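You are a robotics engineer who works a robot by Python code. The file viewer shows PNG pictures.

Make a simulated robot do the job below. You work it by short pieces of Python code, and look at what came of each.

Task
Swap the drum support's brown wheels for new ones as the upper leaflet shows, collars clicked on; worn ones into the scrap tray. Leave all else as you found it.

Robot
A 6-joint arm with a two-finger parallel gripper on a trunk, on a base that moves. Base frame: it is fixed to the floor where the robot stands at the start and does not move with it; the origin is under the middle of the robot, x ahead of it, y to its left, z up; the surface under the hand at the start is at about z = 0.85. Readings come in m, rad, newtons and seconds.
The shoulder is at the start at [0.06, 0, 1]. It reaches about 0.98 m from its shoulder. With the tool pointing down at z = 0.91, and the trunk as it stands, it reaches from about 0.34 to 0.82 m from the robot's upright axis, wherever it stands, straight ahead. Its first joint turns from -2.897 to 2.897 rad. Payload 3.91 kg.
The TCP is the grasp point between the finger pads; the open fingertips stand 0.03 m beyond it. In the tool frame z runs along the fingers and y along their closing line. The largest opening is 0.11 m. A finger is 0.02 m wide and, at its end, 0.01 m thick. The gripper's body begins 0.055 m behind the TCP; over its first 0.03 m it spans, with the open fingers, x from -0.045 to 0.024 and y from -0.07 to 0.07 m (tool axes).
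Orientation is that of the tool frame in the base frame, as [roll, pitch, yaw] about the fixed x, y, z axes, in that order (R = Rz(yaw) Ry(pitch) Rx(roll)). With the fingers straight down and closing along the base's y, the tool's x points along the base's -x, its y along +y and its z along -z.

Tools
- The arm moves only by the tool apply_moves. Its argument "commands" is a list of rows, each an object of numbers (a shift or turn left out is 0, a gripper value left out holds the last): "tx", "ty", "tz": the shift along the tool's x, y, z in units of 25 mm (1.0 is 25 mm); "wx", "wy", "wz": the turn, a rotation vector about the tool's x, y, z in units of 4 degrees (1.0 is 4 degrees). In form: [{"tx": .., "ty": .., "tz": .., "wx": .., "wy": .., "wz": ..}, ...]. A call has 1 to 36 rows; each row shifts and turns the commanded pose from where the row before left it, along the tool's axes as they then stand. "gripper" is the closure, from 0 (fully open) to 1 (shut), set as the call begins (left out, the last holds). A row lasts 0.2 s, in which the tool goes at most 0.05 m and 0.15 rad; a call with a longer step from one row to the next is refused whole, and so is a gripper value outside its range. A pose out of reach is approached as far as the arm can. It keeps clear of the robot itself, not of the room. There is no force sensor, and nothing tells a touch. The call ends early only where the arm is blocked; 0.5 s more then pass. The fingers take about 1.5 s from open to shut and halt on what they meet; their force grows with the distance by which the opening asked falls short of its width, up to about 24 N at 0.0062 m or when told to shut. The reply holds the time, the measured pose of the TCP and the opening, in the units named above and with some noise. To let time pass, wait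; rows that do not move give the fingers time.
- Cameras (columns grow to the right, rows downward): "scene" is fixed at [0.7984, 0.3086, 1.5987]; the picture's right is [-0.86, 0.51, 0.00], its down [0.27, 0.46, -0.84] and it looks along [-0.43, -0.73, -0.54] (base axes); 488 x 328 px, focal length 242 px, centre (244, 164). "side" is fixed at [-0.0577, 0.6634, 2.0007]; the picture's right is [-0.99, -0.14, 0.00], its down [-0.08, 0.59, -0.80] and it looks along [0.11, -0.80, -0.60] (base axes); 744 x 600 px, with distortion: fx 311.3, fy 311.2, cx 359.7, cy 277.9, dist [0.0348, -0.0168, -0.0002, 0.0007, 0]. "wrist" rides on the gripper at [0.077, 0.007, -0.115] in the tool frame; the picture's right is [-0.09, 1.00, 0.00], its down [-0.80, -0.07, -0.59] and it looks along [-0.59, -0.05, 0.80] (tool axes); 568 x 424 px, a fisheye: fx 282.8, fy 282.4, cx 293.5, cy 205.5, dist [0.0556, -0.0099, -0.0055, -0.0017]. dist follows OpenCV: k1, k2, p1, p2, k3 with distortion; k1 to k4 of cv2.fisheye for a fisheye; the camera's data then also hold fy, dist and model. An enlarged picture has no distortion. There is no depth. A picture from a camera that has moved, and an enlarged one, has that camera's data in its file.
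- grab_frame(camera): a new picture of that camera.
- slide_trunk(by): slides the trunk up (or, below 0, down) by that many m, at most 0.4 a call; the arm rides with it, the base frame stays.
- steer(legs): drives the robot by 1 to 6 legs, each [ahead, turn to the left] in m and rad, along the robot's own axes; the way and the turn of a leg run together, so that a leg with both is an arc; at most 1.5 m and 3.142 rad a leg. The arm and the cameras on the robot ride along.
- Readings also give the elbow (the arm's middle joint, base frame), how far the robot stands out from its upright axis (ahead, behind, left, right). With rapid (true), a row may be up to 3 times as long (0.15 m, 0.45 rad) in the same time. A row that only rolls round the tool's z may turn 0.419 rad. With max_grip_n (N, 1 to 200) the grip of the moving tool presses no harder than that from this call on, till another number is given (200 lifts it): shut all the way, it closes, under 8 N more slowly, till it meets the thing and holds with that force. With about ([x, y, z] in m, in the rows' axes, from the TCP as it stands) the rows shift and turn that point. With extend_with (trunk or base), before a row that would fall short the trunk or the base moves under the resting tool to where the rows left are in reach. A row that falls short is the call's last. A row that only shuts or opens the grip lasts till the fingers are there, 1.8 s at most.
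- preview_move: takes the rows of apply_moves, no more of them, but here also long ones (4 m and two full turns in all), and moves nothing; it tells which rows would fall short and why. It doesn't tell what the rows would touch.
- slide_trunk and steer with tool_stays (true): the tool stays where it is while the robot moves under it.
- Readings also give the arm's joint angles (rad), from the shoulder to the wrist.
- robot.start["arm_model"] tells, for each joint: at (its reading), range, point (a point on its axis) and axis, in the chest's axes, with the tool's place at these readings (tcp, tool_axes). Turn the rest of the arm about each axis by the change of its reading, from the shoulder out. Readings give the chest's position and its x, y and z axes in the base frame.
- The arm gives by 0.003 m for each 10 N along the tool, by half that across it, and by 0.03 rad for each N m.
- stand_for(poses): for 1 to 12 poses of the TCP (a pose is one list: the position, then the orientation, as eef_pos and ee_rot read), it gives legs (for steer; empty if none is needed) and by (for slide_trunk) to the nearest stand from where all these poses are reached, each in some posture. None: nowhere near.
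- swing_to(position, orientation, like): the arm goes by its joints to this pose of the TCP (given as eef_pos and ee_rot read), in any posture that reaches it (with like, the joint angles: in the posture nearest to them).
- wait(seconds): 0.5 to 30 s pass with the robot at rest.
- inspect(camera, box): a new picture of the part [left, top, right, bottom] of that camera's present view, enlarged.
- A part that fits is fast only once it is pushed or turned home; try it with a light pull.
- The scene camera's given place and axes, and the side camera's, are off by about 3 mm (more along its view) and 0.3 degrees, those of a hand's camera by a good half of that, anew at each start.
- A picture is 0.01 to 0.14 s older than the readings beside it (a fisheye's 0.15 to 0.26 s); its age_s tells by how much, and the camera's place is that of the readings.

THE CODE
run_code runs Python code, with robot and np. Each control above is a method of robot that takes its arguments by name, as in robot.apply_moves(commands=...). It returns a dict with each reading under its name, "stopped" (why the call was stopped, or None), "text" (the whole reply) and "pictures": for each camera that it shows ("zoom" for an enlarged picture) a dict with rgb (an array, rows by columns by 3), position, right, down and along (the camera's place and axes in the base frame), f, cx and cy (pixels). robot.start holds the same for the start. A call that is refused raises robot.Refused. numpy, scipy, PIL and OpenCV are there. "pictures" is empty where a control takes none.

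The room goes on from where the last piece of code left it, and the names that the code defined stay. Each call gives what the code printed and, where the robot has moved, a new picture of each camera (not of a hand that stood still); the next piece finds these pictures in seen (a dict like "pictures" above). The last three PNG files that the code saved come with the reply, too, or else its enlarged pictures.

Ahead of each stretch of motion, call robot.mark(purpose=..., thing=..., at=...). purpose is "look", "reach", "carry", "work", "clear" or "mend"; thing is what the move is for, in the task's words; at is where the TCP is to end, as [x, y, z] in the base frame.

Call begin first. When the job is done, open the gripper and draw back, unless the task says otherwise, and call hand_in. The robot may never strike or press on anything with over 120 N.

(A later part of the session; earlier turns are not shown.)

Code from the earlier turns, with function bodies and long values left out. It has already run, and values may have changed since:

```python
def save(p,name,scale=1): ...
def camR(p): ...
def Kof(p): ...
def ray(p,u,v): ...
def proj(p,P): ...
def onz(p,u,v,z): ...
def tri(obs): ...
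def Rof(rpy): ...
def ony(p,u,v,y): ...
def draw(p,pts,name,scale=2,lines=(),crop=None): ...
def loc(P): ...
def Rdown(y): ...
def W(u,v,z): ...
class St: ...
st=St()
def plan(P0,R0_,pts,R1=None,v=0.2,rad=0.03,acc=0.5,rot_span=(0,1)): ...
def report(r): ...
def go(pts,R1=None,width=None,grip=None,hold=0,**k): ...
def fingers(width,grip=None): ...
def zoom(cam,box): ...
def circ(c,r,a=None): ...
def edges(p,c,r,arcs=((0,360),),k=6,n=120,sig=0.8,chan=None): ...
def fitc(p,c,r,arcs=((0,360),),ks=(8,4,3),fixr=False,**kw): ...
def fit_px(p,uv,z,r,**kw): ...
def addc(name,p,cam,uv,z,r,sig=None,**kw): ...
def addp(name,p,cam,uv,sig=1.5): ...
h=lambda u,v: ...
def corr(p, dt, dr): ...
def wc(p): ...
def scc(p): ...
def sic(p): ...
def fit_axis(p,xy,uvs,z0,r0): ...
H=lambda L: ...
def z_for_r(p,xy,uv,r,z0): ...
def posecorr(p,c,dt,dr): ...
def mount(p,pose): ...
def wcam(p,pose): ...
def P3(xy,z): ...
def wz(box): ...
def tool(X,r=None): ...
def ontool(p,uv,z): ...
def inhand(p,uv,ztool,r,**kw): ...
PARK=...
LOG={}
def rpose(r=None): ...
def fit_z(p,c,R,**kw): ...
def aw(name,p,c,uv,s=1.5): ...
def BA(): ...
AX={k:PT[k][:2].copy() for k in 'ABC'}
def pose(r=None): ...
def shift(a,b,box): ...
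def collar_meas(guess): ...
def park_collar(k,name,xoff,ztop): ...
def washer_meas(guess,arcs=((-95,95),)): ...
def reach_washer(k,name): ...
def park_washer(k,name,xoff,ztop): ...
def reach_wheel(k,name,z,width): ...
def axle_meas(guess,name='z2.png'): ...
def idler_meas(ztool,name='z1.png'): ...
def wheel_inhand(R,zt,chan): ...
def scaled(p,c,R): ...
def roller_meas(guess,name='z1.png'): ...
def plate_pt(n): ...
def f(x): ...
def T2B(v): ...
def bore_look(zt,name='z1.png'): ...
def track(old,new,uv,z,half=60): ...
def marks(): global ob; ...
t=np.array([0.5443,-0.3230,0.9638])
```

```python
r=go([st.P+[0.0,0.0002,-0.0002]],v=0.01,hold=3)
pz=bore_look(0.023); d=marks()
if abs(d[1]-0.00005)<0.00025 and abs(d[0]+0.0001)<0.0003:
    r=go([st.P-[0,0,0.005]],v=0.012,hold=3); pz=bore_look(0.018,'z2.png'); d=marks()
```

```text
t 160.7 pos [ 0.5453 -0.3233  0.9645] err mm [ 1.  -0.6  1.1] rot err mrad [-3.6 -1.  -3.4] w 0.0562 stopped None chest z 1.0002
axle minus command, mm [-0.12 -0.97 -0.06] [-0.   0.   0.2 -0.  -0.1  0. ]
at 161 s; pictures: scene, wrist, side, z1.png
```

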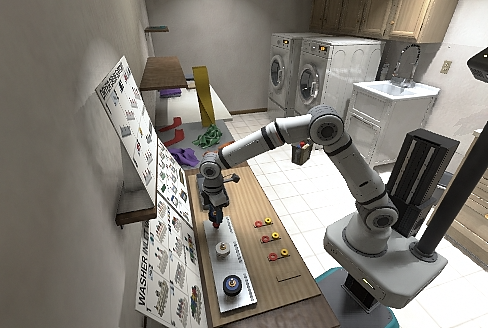

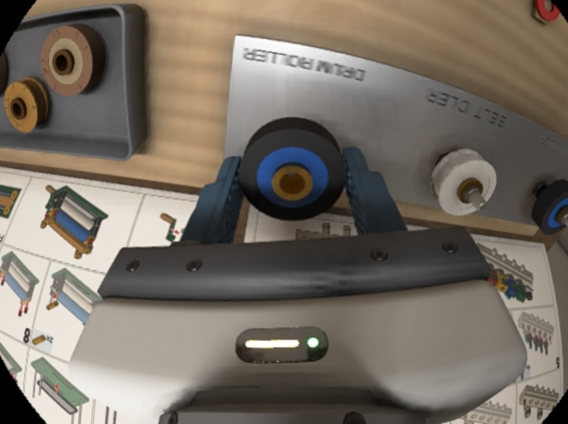

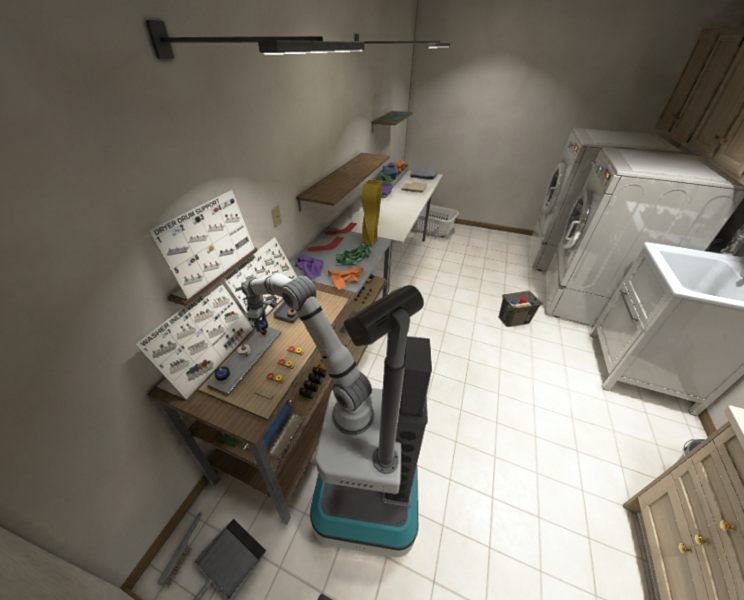

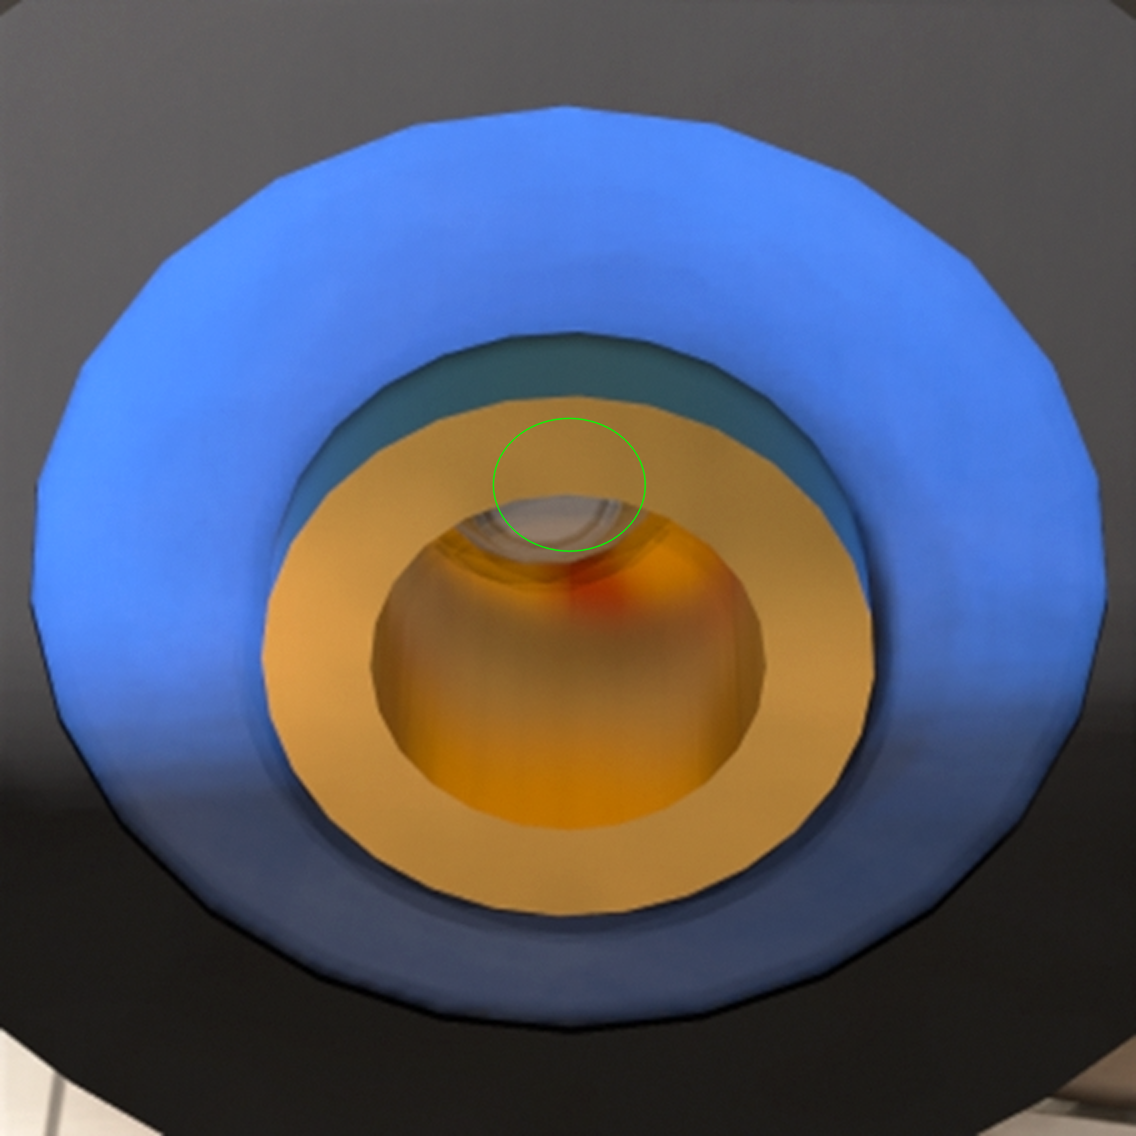

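```python
print(st.P)
print(marks())
```

```text
[ 0.5443 -0.3227  0.9634]
axle minus command, mm [-0.12 -0.97 -0.06] [-0.   0.   0.2 -0.  -0.1  0. ]
[-0.0001 -0.001  -0.0001]
at 161 s; pictures: 330_zoom.png, 331_zoom.png, 332_zoom.png
```

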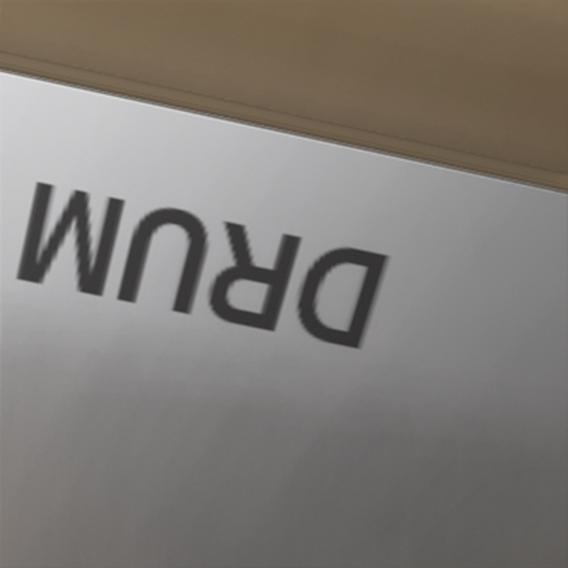

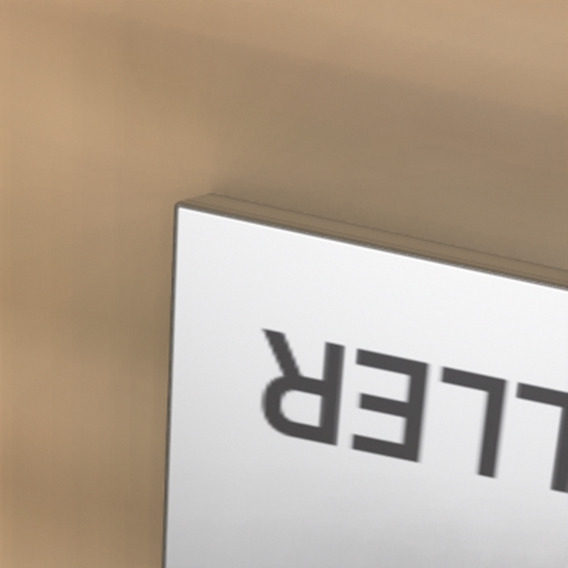

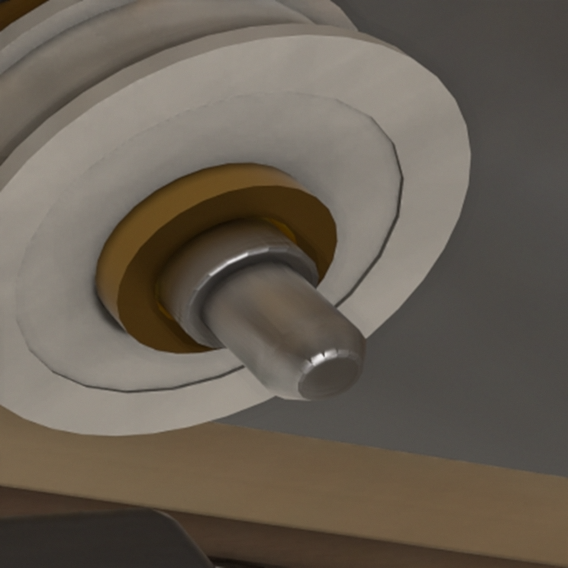

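```python
robot.mark(purpose='mend',thing='new black wheel onto the right axle',at=[0.5443,-0.3229,0.933])
go([np.array([0.5443,-0.32292,0.9634])],hold=3)
d=marks()
```

```text
t 161.6 pos [ 0.5453 -0.3233  0.9644] err mm [ 1.  -0.4  1. ] rot err mrad [-3.6 -1.  -3.4] w 0.0562 stopped None chest z 1.0002
axle minus command, mm [-0.04 -0.98 -0.02] [ 0. -0.  0. -0. -0.  0.]
at 162 s; pictures: scene, wrist, side, 334_zoom.png, 335_zoom.png, 336_zoom.png
```

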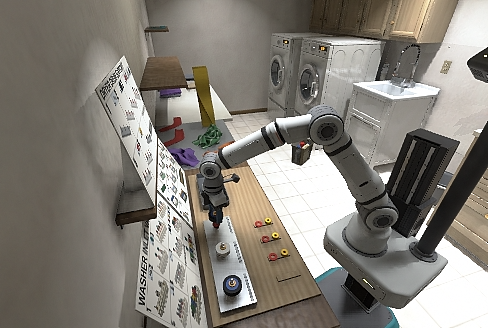

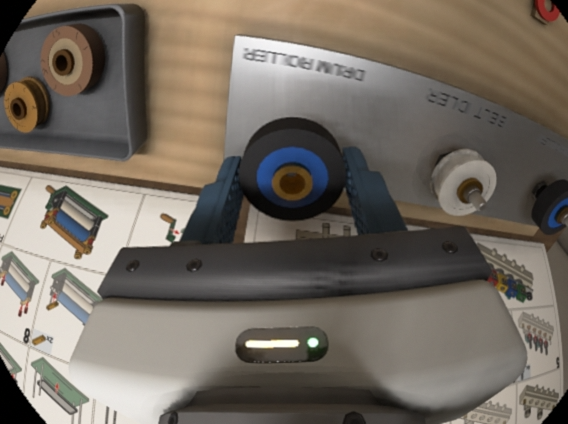

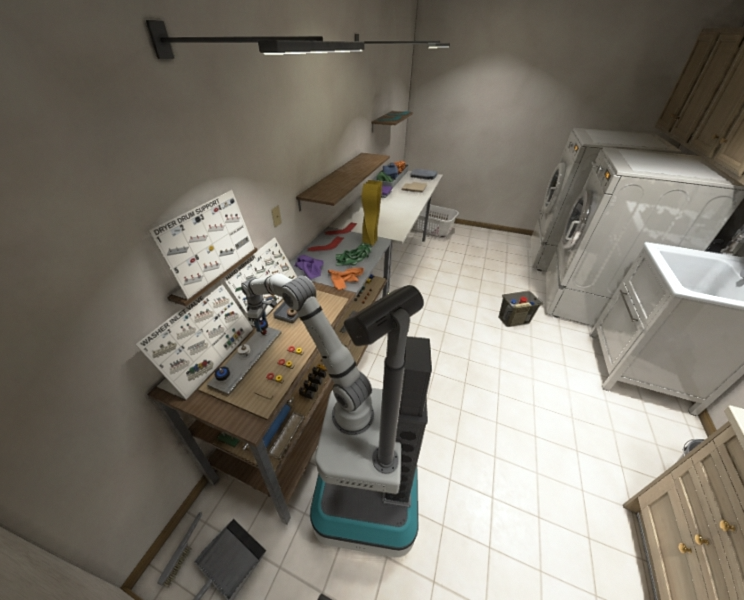

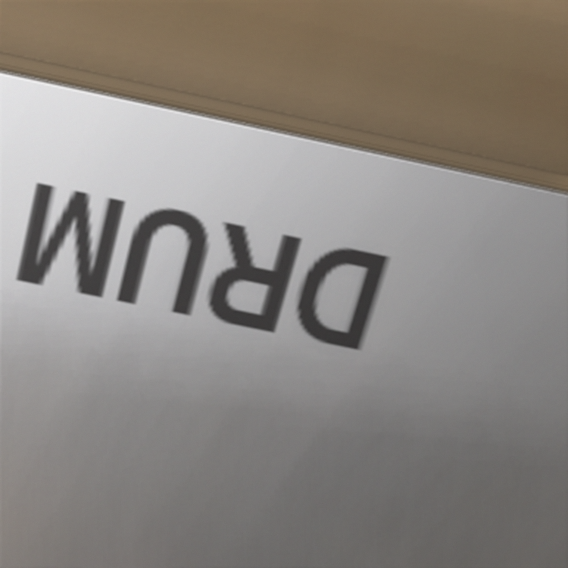

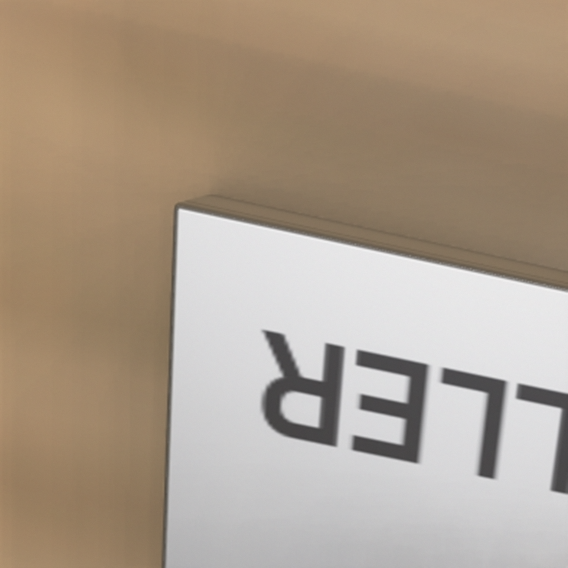

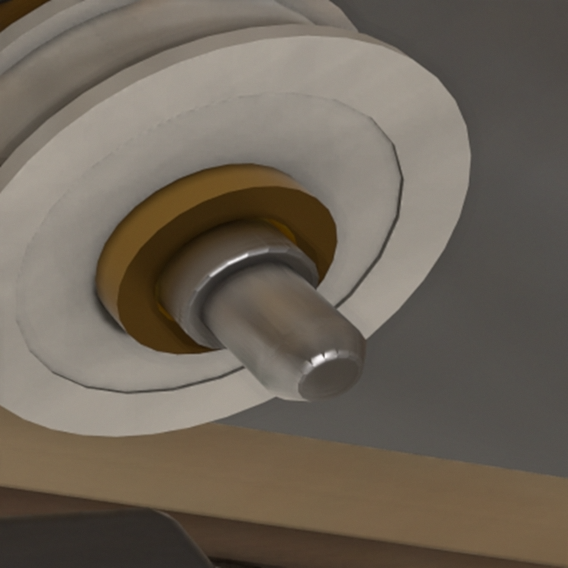

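```python
go([np.array([0.5443,-0.32304,0.9634])],hold=3)
d=marks()
```

```text
t 162.5 pos [ 0.5453 -0.3233  0.9644] err mm [ 1.  -0.3  1. ] rot err mrad [-3.6 -1.  -3.4] w 0.0562 stopped None chest z 1.0002
axle minus command, mm [-0.05 -0.97 -0.01] [ 0.  -0.   0.  -0.1 -0.   0.1]
at 163 s; pictures: scene, wrist, side, 339_zoom.png, 340_zoom.png, 341_zoom.png
```

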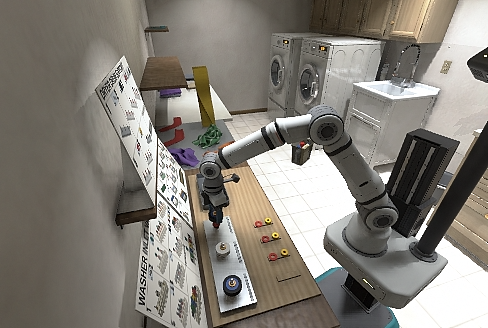

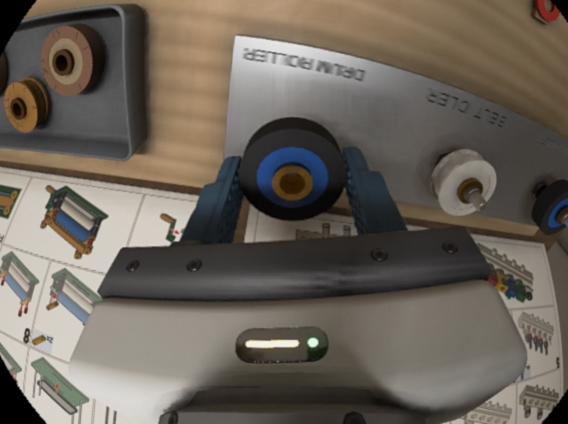

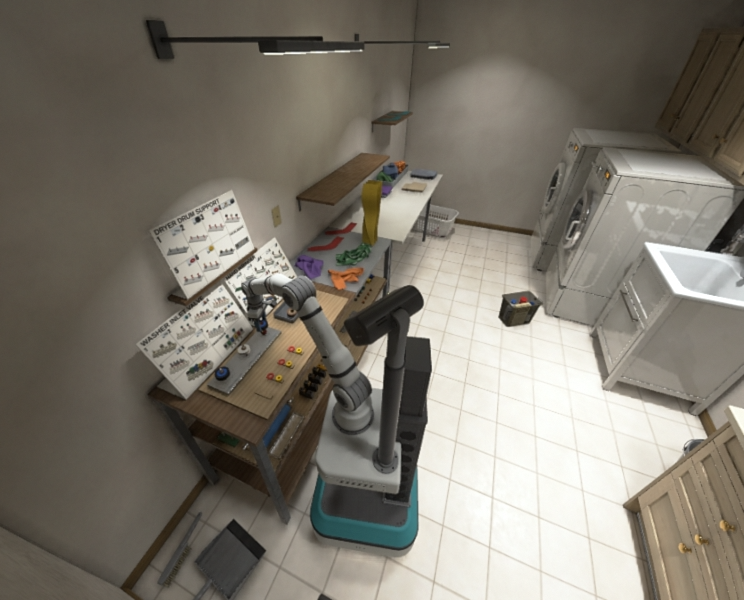

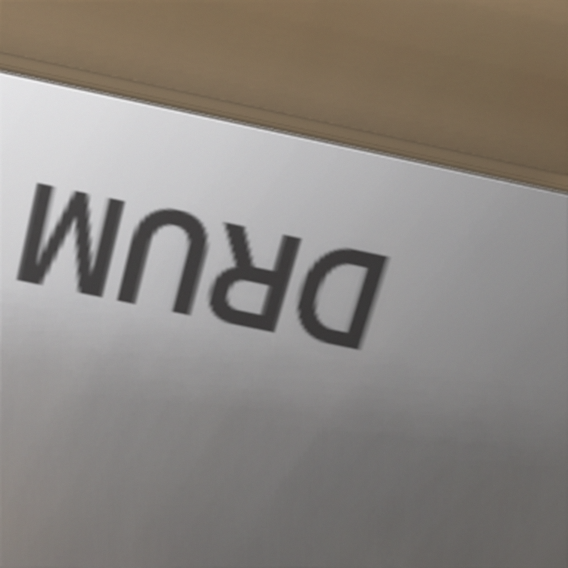

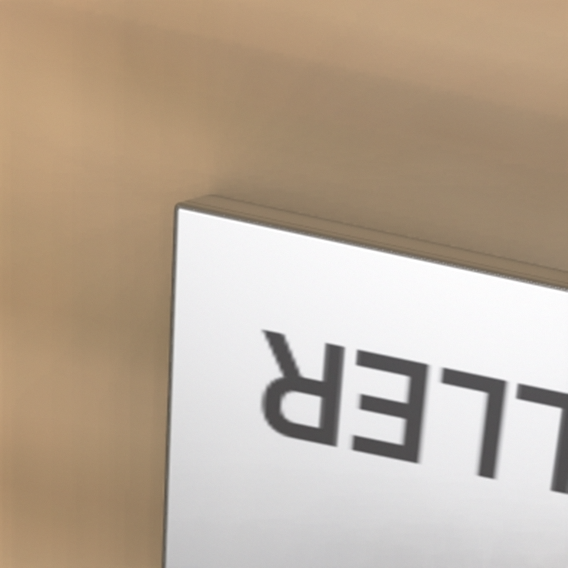

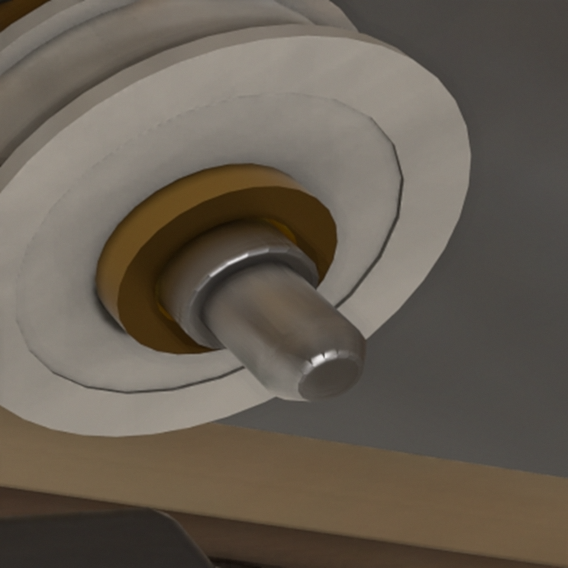

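```python
rows=[]
def rows_to(pts):
    # one row per point, straight, orientation unchanged
    out=[];P=st.P.copy()
    for q in pts:
        dl=st.R.T@(np.array(q)-P)/0.025; out.append(dict(tx=float(dl[0]),ty=float(dl[1]),tz=float(dl[2]))); P=np.array(q,float)
    return out,P
def step(pts,hold=0,**kw):
    rows,P=rows_to(pts); rows+=[dict(tx=0.)]*hold
    r=robot.apply_moves(commands=rows,**kw); st.P=P; report(r); return r
step([(0.5443,-0.32304,0.9622),(0.5443,-0.3231,0.9613),(0.5443,-0.3233,0.9612),(0.5443,-0.3235,0.9611),(0.5443,-0.3237,0.9610)],hold=3)
d=marks()
```

```text
t 164.2 pos [ 0.5446 -0.3234  0.9631] err mm [0.3 0.3 2.1] rot err mrad [-3.6 -1.  -3.4] w 0.0562 stopped None chest z 1.0002
axle minus command, mm [-0.64  0.3  -0.23] [-0.   0.1  0.1 -0.1 -0.1  0. ]
at 164 s; pictures: scene, wrist, side, 344_zoom.png, 345_zoom.png, 346_zoom.png
```

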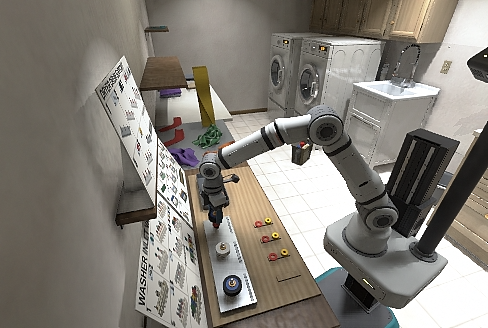

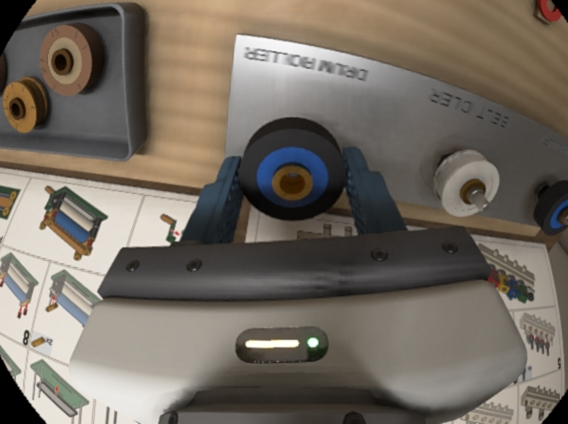

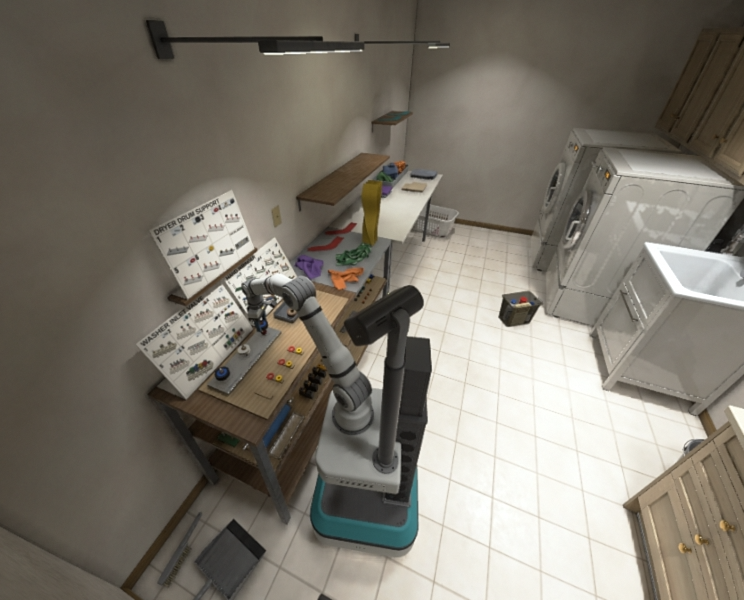

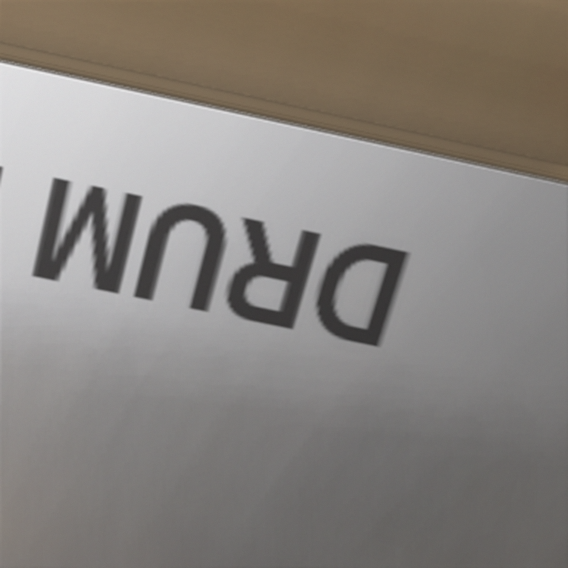

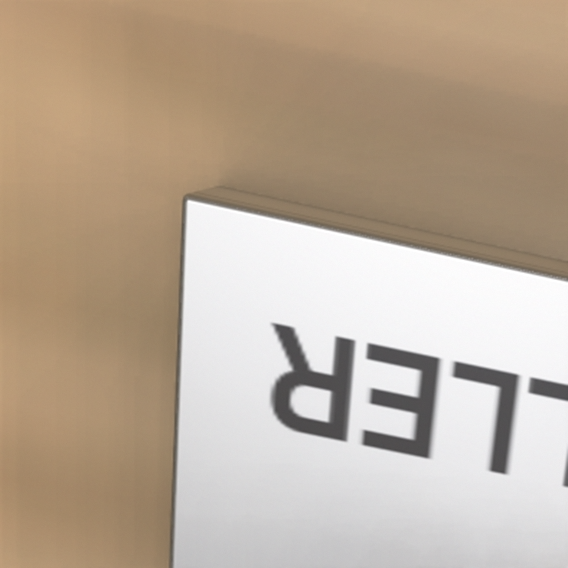

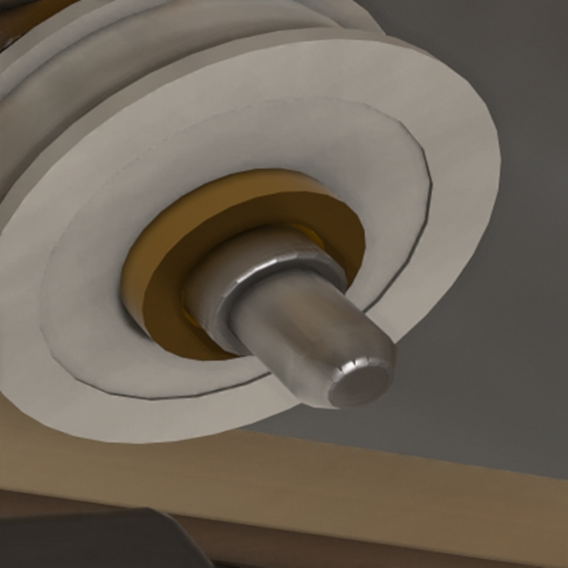

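```python
step([(0.5442,-0.3235,0.9592),(0.5441,-0.3234,0.9570)],hold=3)
d=marks(); print('real z',st.P[2]-d[2])
```

```text
t 165.3 pos [ 0.5456 -0.3234  0.9571] err mm [1.5 0.  0.1] rot err mrad [-3.6 -3.  -3.4] w 0.0562 stopped None chest z 1.0002
axle minus command, mm [-0.56  0.08 -0.31] [ 0.  -0.  -0.1 -0.1  0.   0.1]
real z 0.9573068470948688
at 165 s; pictures: scene, wrist, side, 349_zoom.png, 350_zoom.png, 351_zoom.png
```

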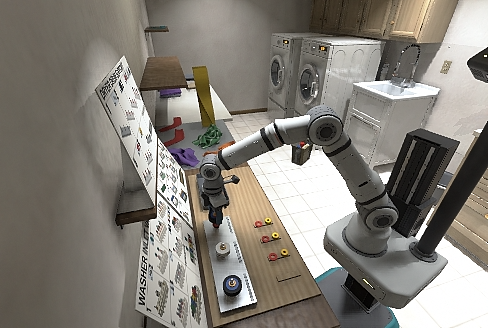

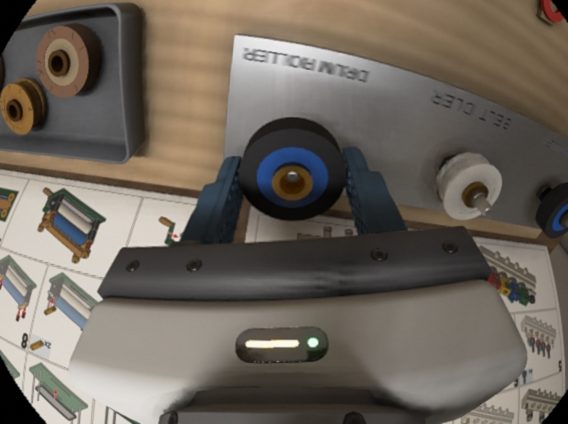

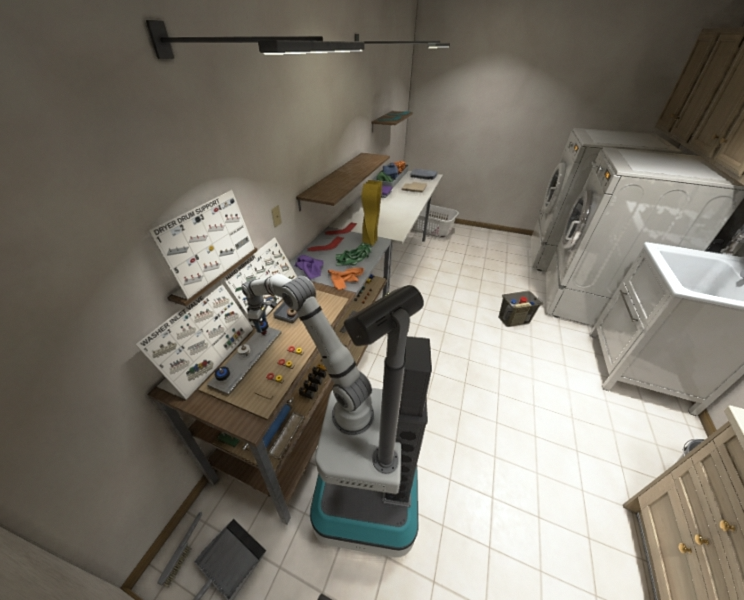

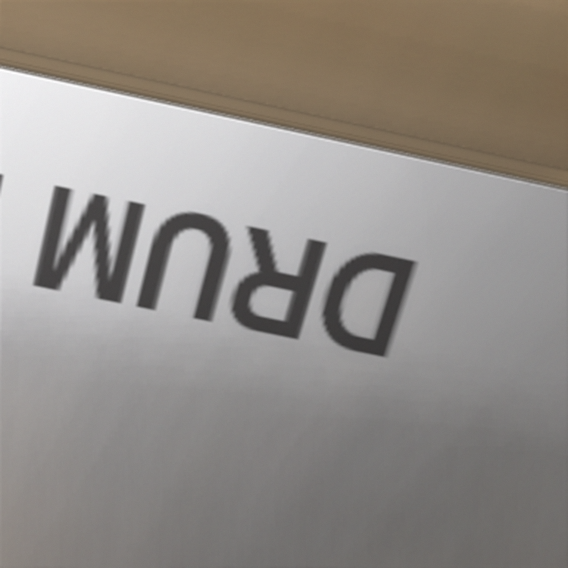

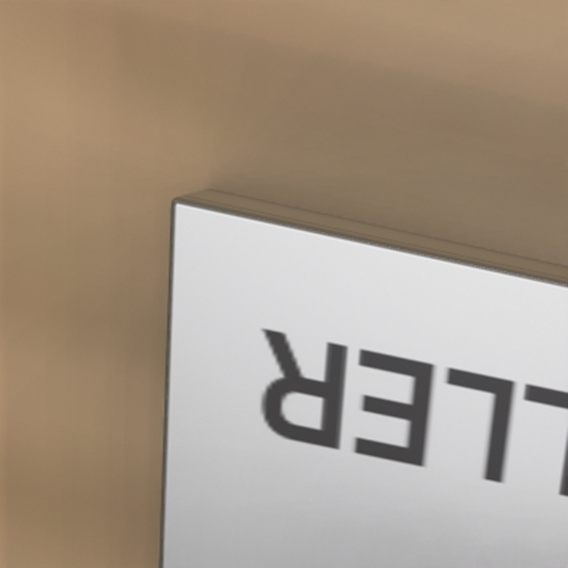

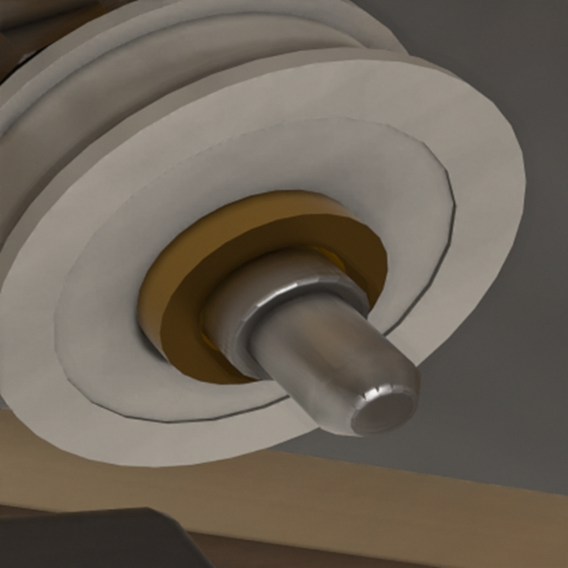

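```python
robot.mark(purpose='carry',thing='new black wheel onto the right axle',at=[0.5441,-0.3233,0.9325])
go([np.array([0.5441,-0.3233,0.9325])],v=0.04,hold=3)
tw,tb=roller_meas(T2B([0.0001,-0.00008,0.0147]))
print(T2B(tw))
print(PARK); print(LOG if len(str(LOG))<3000 else list(LOG.keys()))
```

```text
t 166.8 pos [ 0.5458 -0.3238  0.9315] err mm [ 1.7 -0.5 -1. ] rot err mrad [-3.6 -1.  -3.4] w 0.0562 stopped None chest z 1.0002
rim [ 0.09 -0.09 14.68] [ 0.19 73.  ] blue [ 0.21 -0.05 14.65]
[ 0.544  -0.3234  0.9178]
{('A', 'c'): array([ 0.3897, -0.0921]), ('A', 'w'): array([ 0.4284, -0.1022]), ('B', 'c'): array([ 0.3694, -0.1695]), ('B', 'w'): array([ 0.4081, -0.1796]), ('C', 'c'): array([ 0.3492, -0.2469]), ('C', 'w'): array([ 0.3879, -0.257 ])}
{('A', 'c'): array([ 0.3895, -0.0922,  0.8797]), ('A', 'w'): array([ 0.4316, -0.1022,  0.8718]), ('B', 'c'): array([ 0.3694, -0.1695,  0.8797]), ('B', 'w'): array([ 0.4081, -0.1796,  0.8717]), ('C', 'c'): array([ 0.3492, -0.2469,  0.8797]), ('C', 'w'): array([ 0.3879, -0.257 ,  0.8717])}
at 167 s; pictures: scene, wrist, side, z1.png
```

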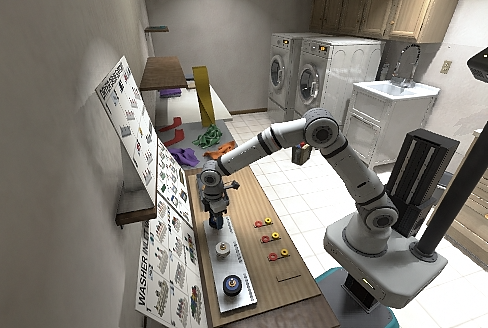

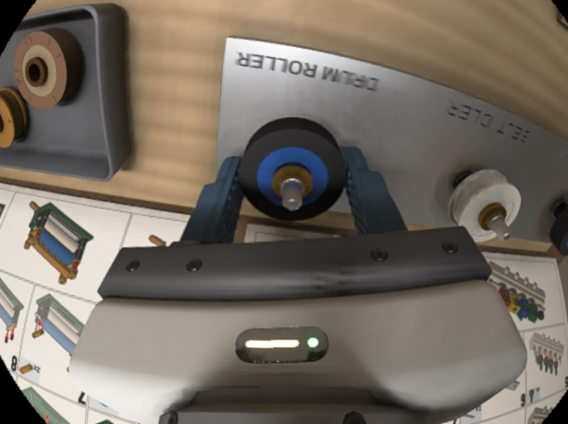

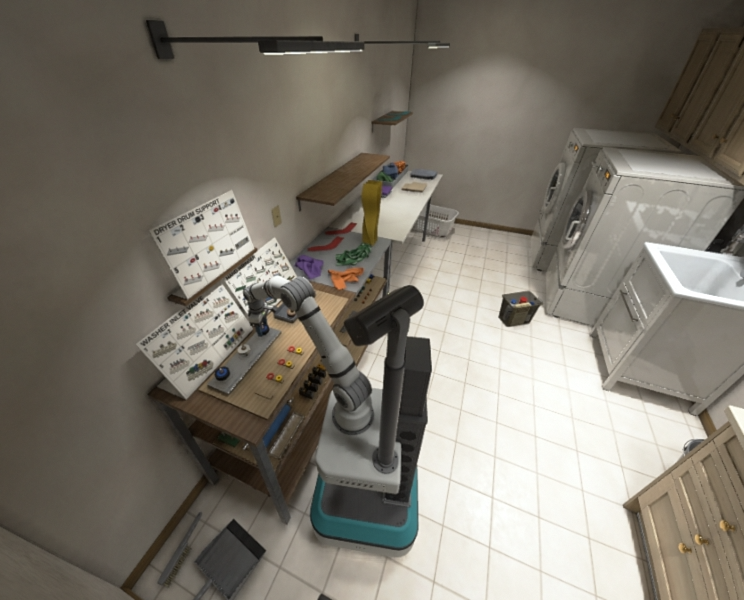

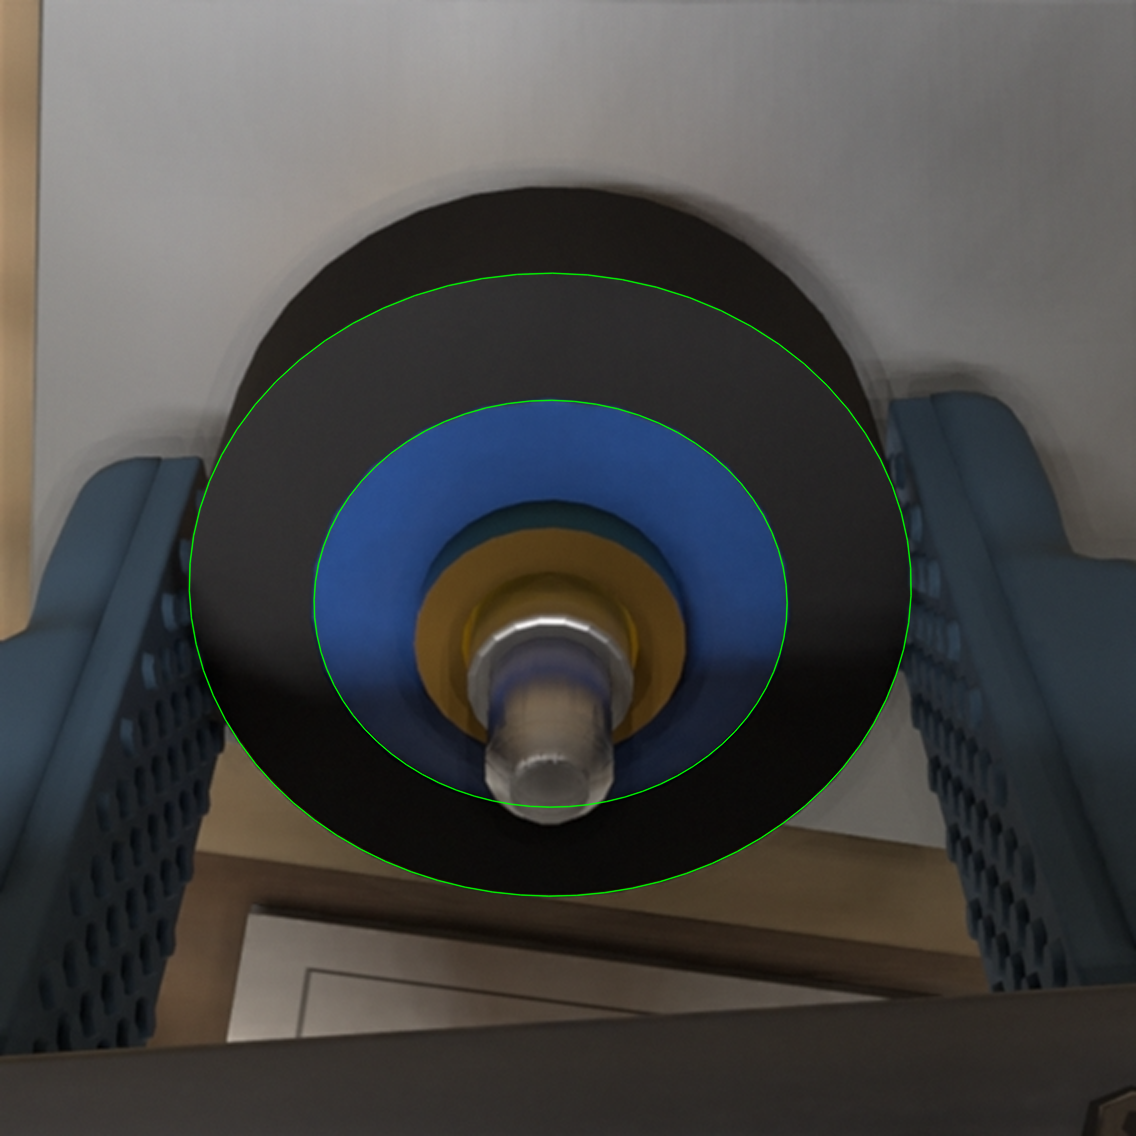

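```python
p,c=axle_meas(AX['C'])
robot.mark(purpose='clear',thing='new black wheel on the right axle',at=[0.5441,-0.3233,0.98])
fingers(0.066)
tw2,tb2=roller_meas(T2B([0.0001,-0.00008,0.0147]),'z3.png'); print('wheel face after release',T2B(tw2))
```

```text
axle tip [ 0.544  -0.3233  0.9409] 2.81 0.23 tool [ 0.12 -0.02 -8.4 ]
t 167.6 pos [ 0.546  -0.3238  0.9312] err mm [ 1.9 -0.5 -1.3] rot err mrad [-3.6 -1.  -3.4] w 0.0662 stopped None chest z 1.0002
rim [ 0.32 -0.08 14.54] [ 0.2 74. ] blue [ 0.43 -0.07 14.54]
wheel face after release [ 0.5438 -0.3234  0.918 ]
at 168 s; pictures: scene, wrist, side, z2.png, z3.png
```

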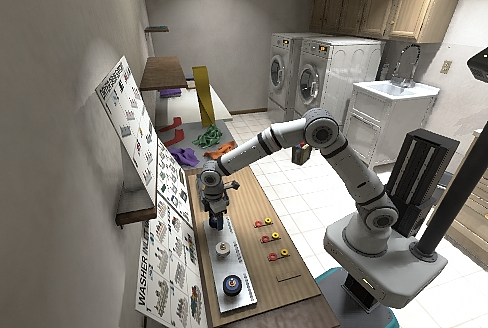

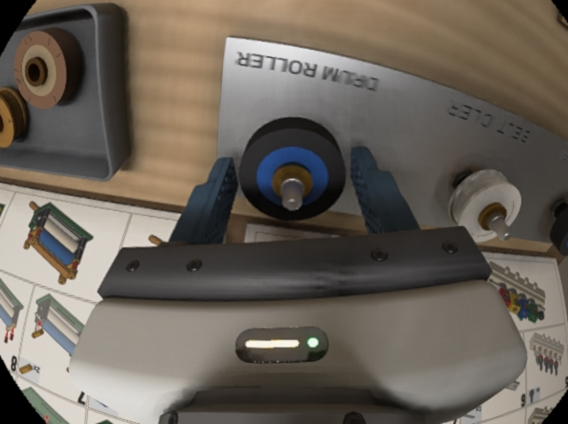

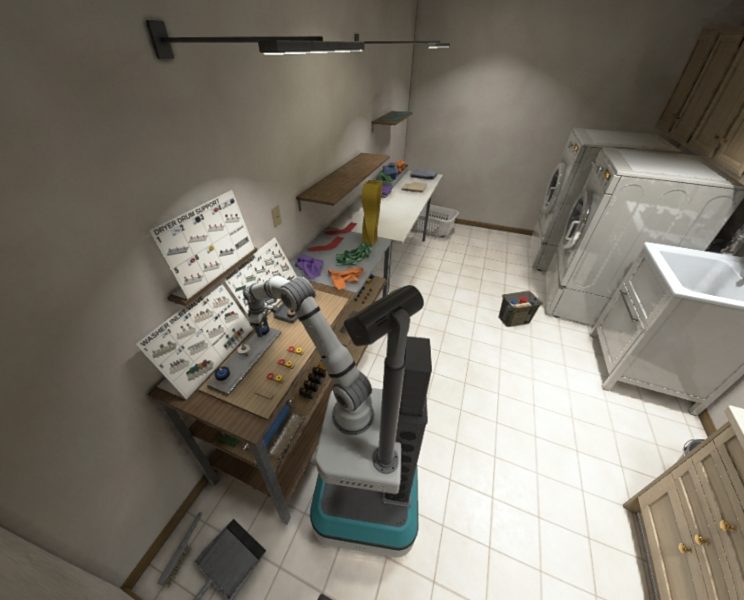

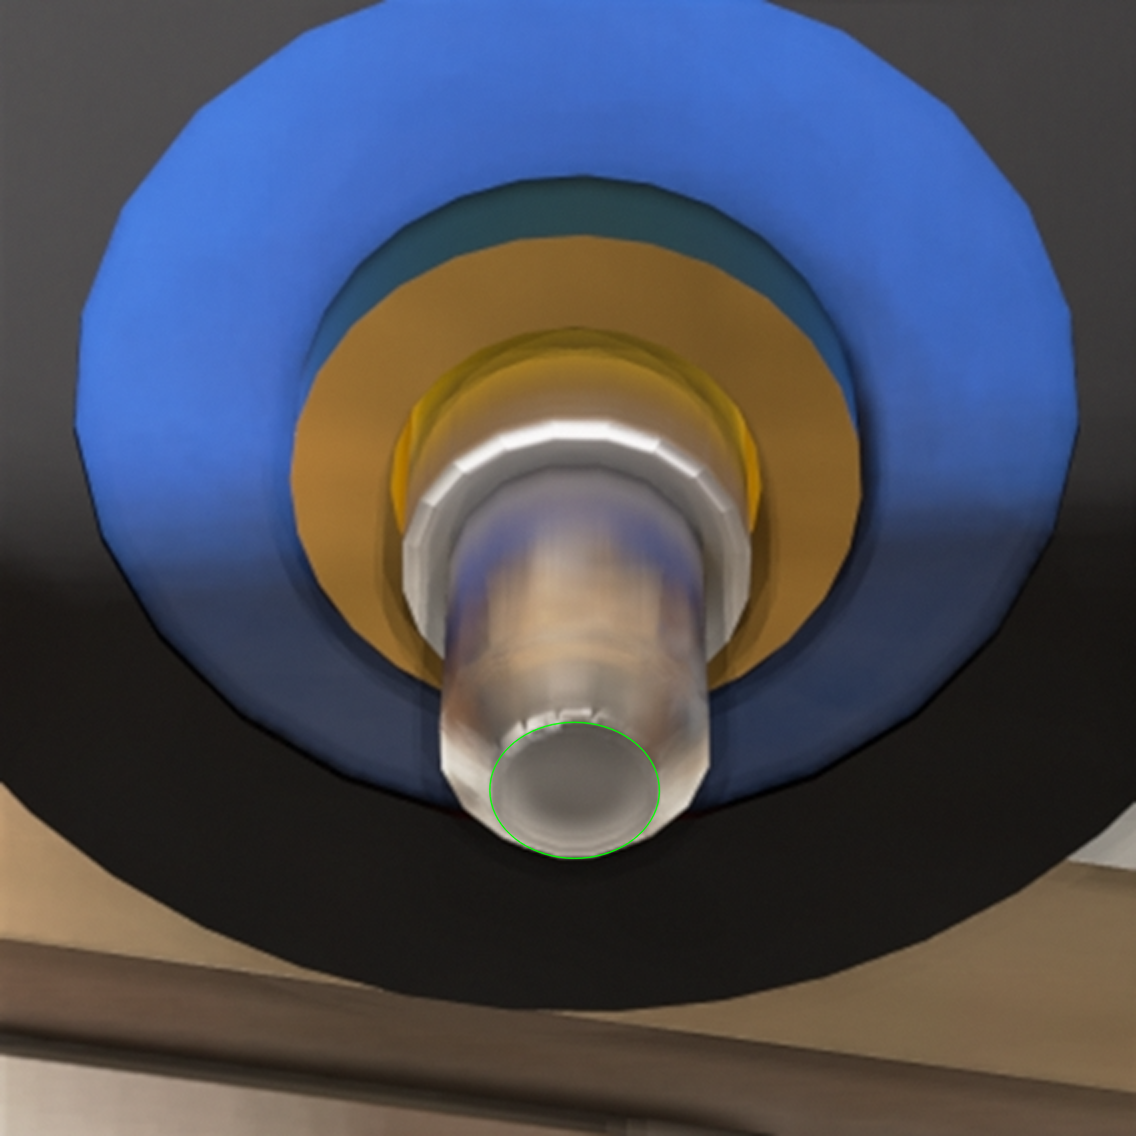

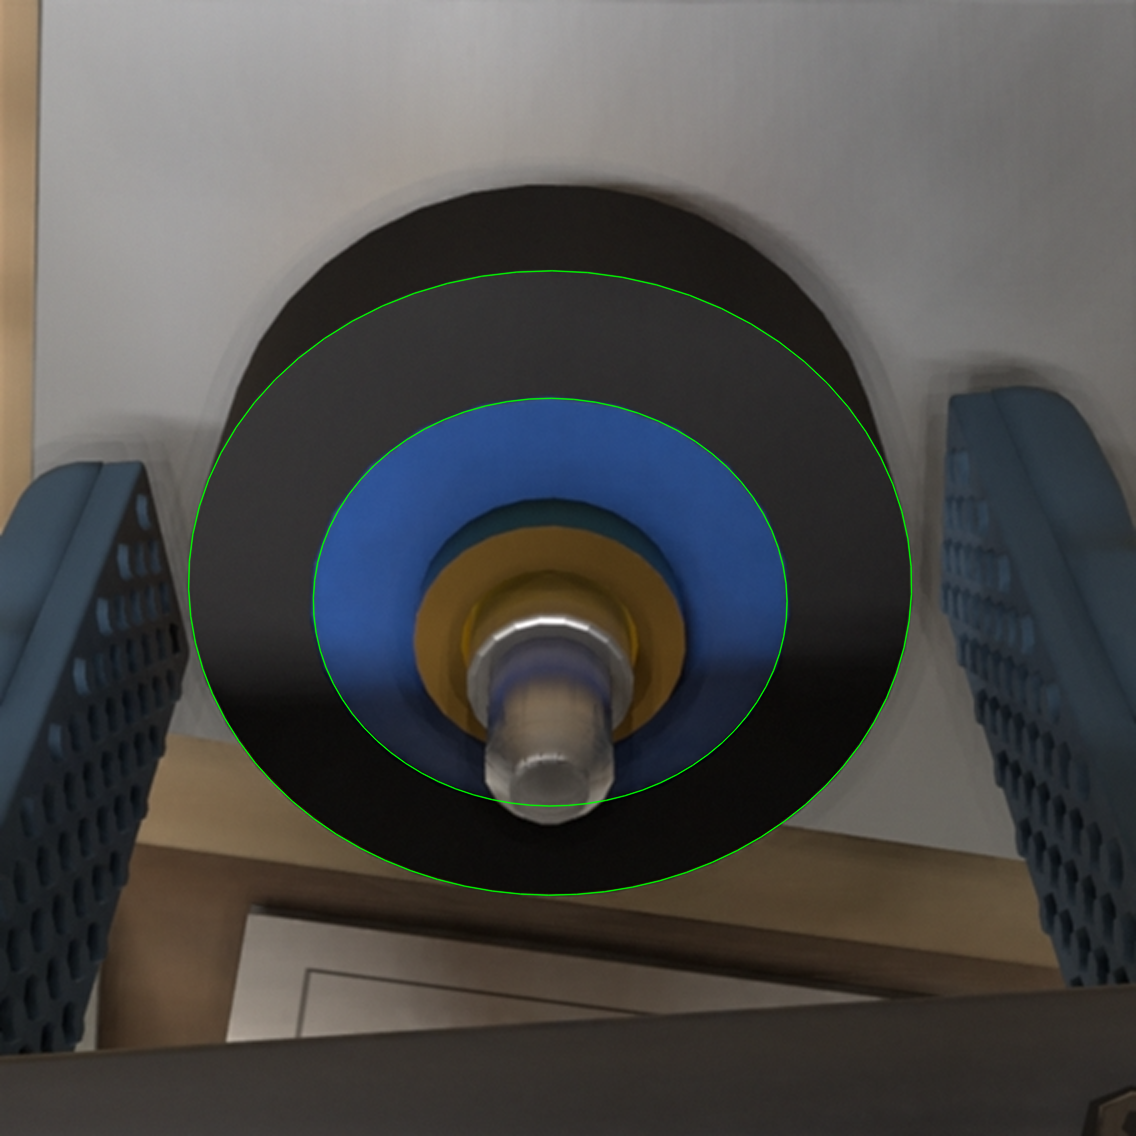

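```python
w=LOG['C','w']
robot.mark(purpose='reach',thing='red washer for the right axle',at=[w[0],w[1],0.896])
r=go([P3(st.P[:2],0.985),P3(w[:2],0.975),P3(w[:2],0.912)],v=[0.12,0.22,0.12],rad=[0.022,0.05],hold=3)
p=wz([238,100,348,210]); 
c=fitc(p,w,0.0149,arcs=((-180,180),),ks=(20,10,4),chan=(-1,1,0),sig=1.2); print(c); draw(p,[],'z1.png',2,[circ(*c[:2])])
print(r.keys()); print(r.get('joints', None))
```

```text
t 170.3 pos [ 0.3881 -0.2571  0.9123] err mm [ 0.2 -0.1  0.3] rot err mrad [-3.6 -1.  -3.4] w 0.0662 stopped None chest z 1.0002
(array([ 0.3889, -0.2573,  0.8717]), np.float64(0.014960944718985833), 0.18748823820088825, 120)
dict_keys(['stopped', 'text', 'time_s', 'eef_pos', 'ee_rot', 'gripper_width', 'joint angles', 'elbow', "joints allow a turn about the tool's z of", 'trunk travel left (down, up)', 'robot x, y, heading', 'stands out', 'chest position', 'chest axes', 'pictures'])
None
at 170 s; pictures: scene, wrist, side, z1.png
```

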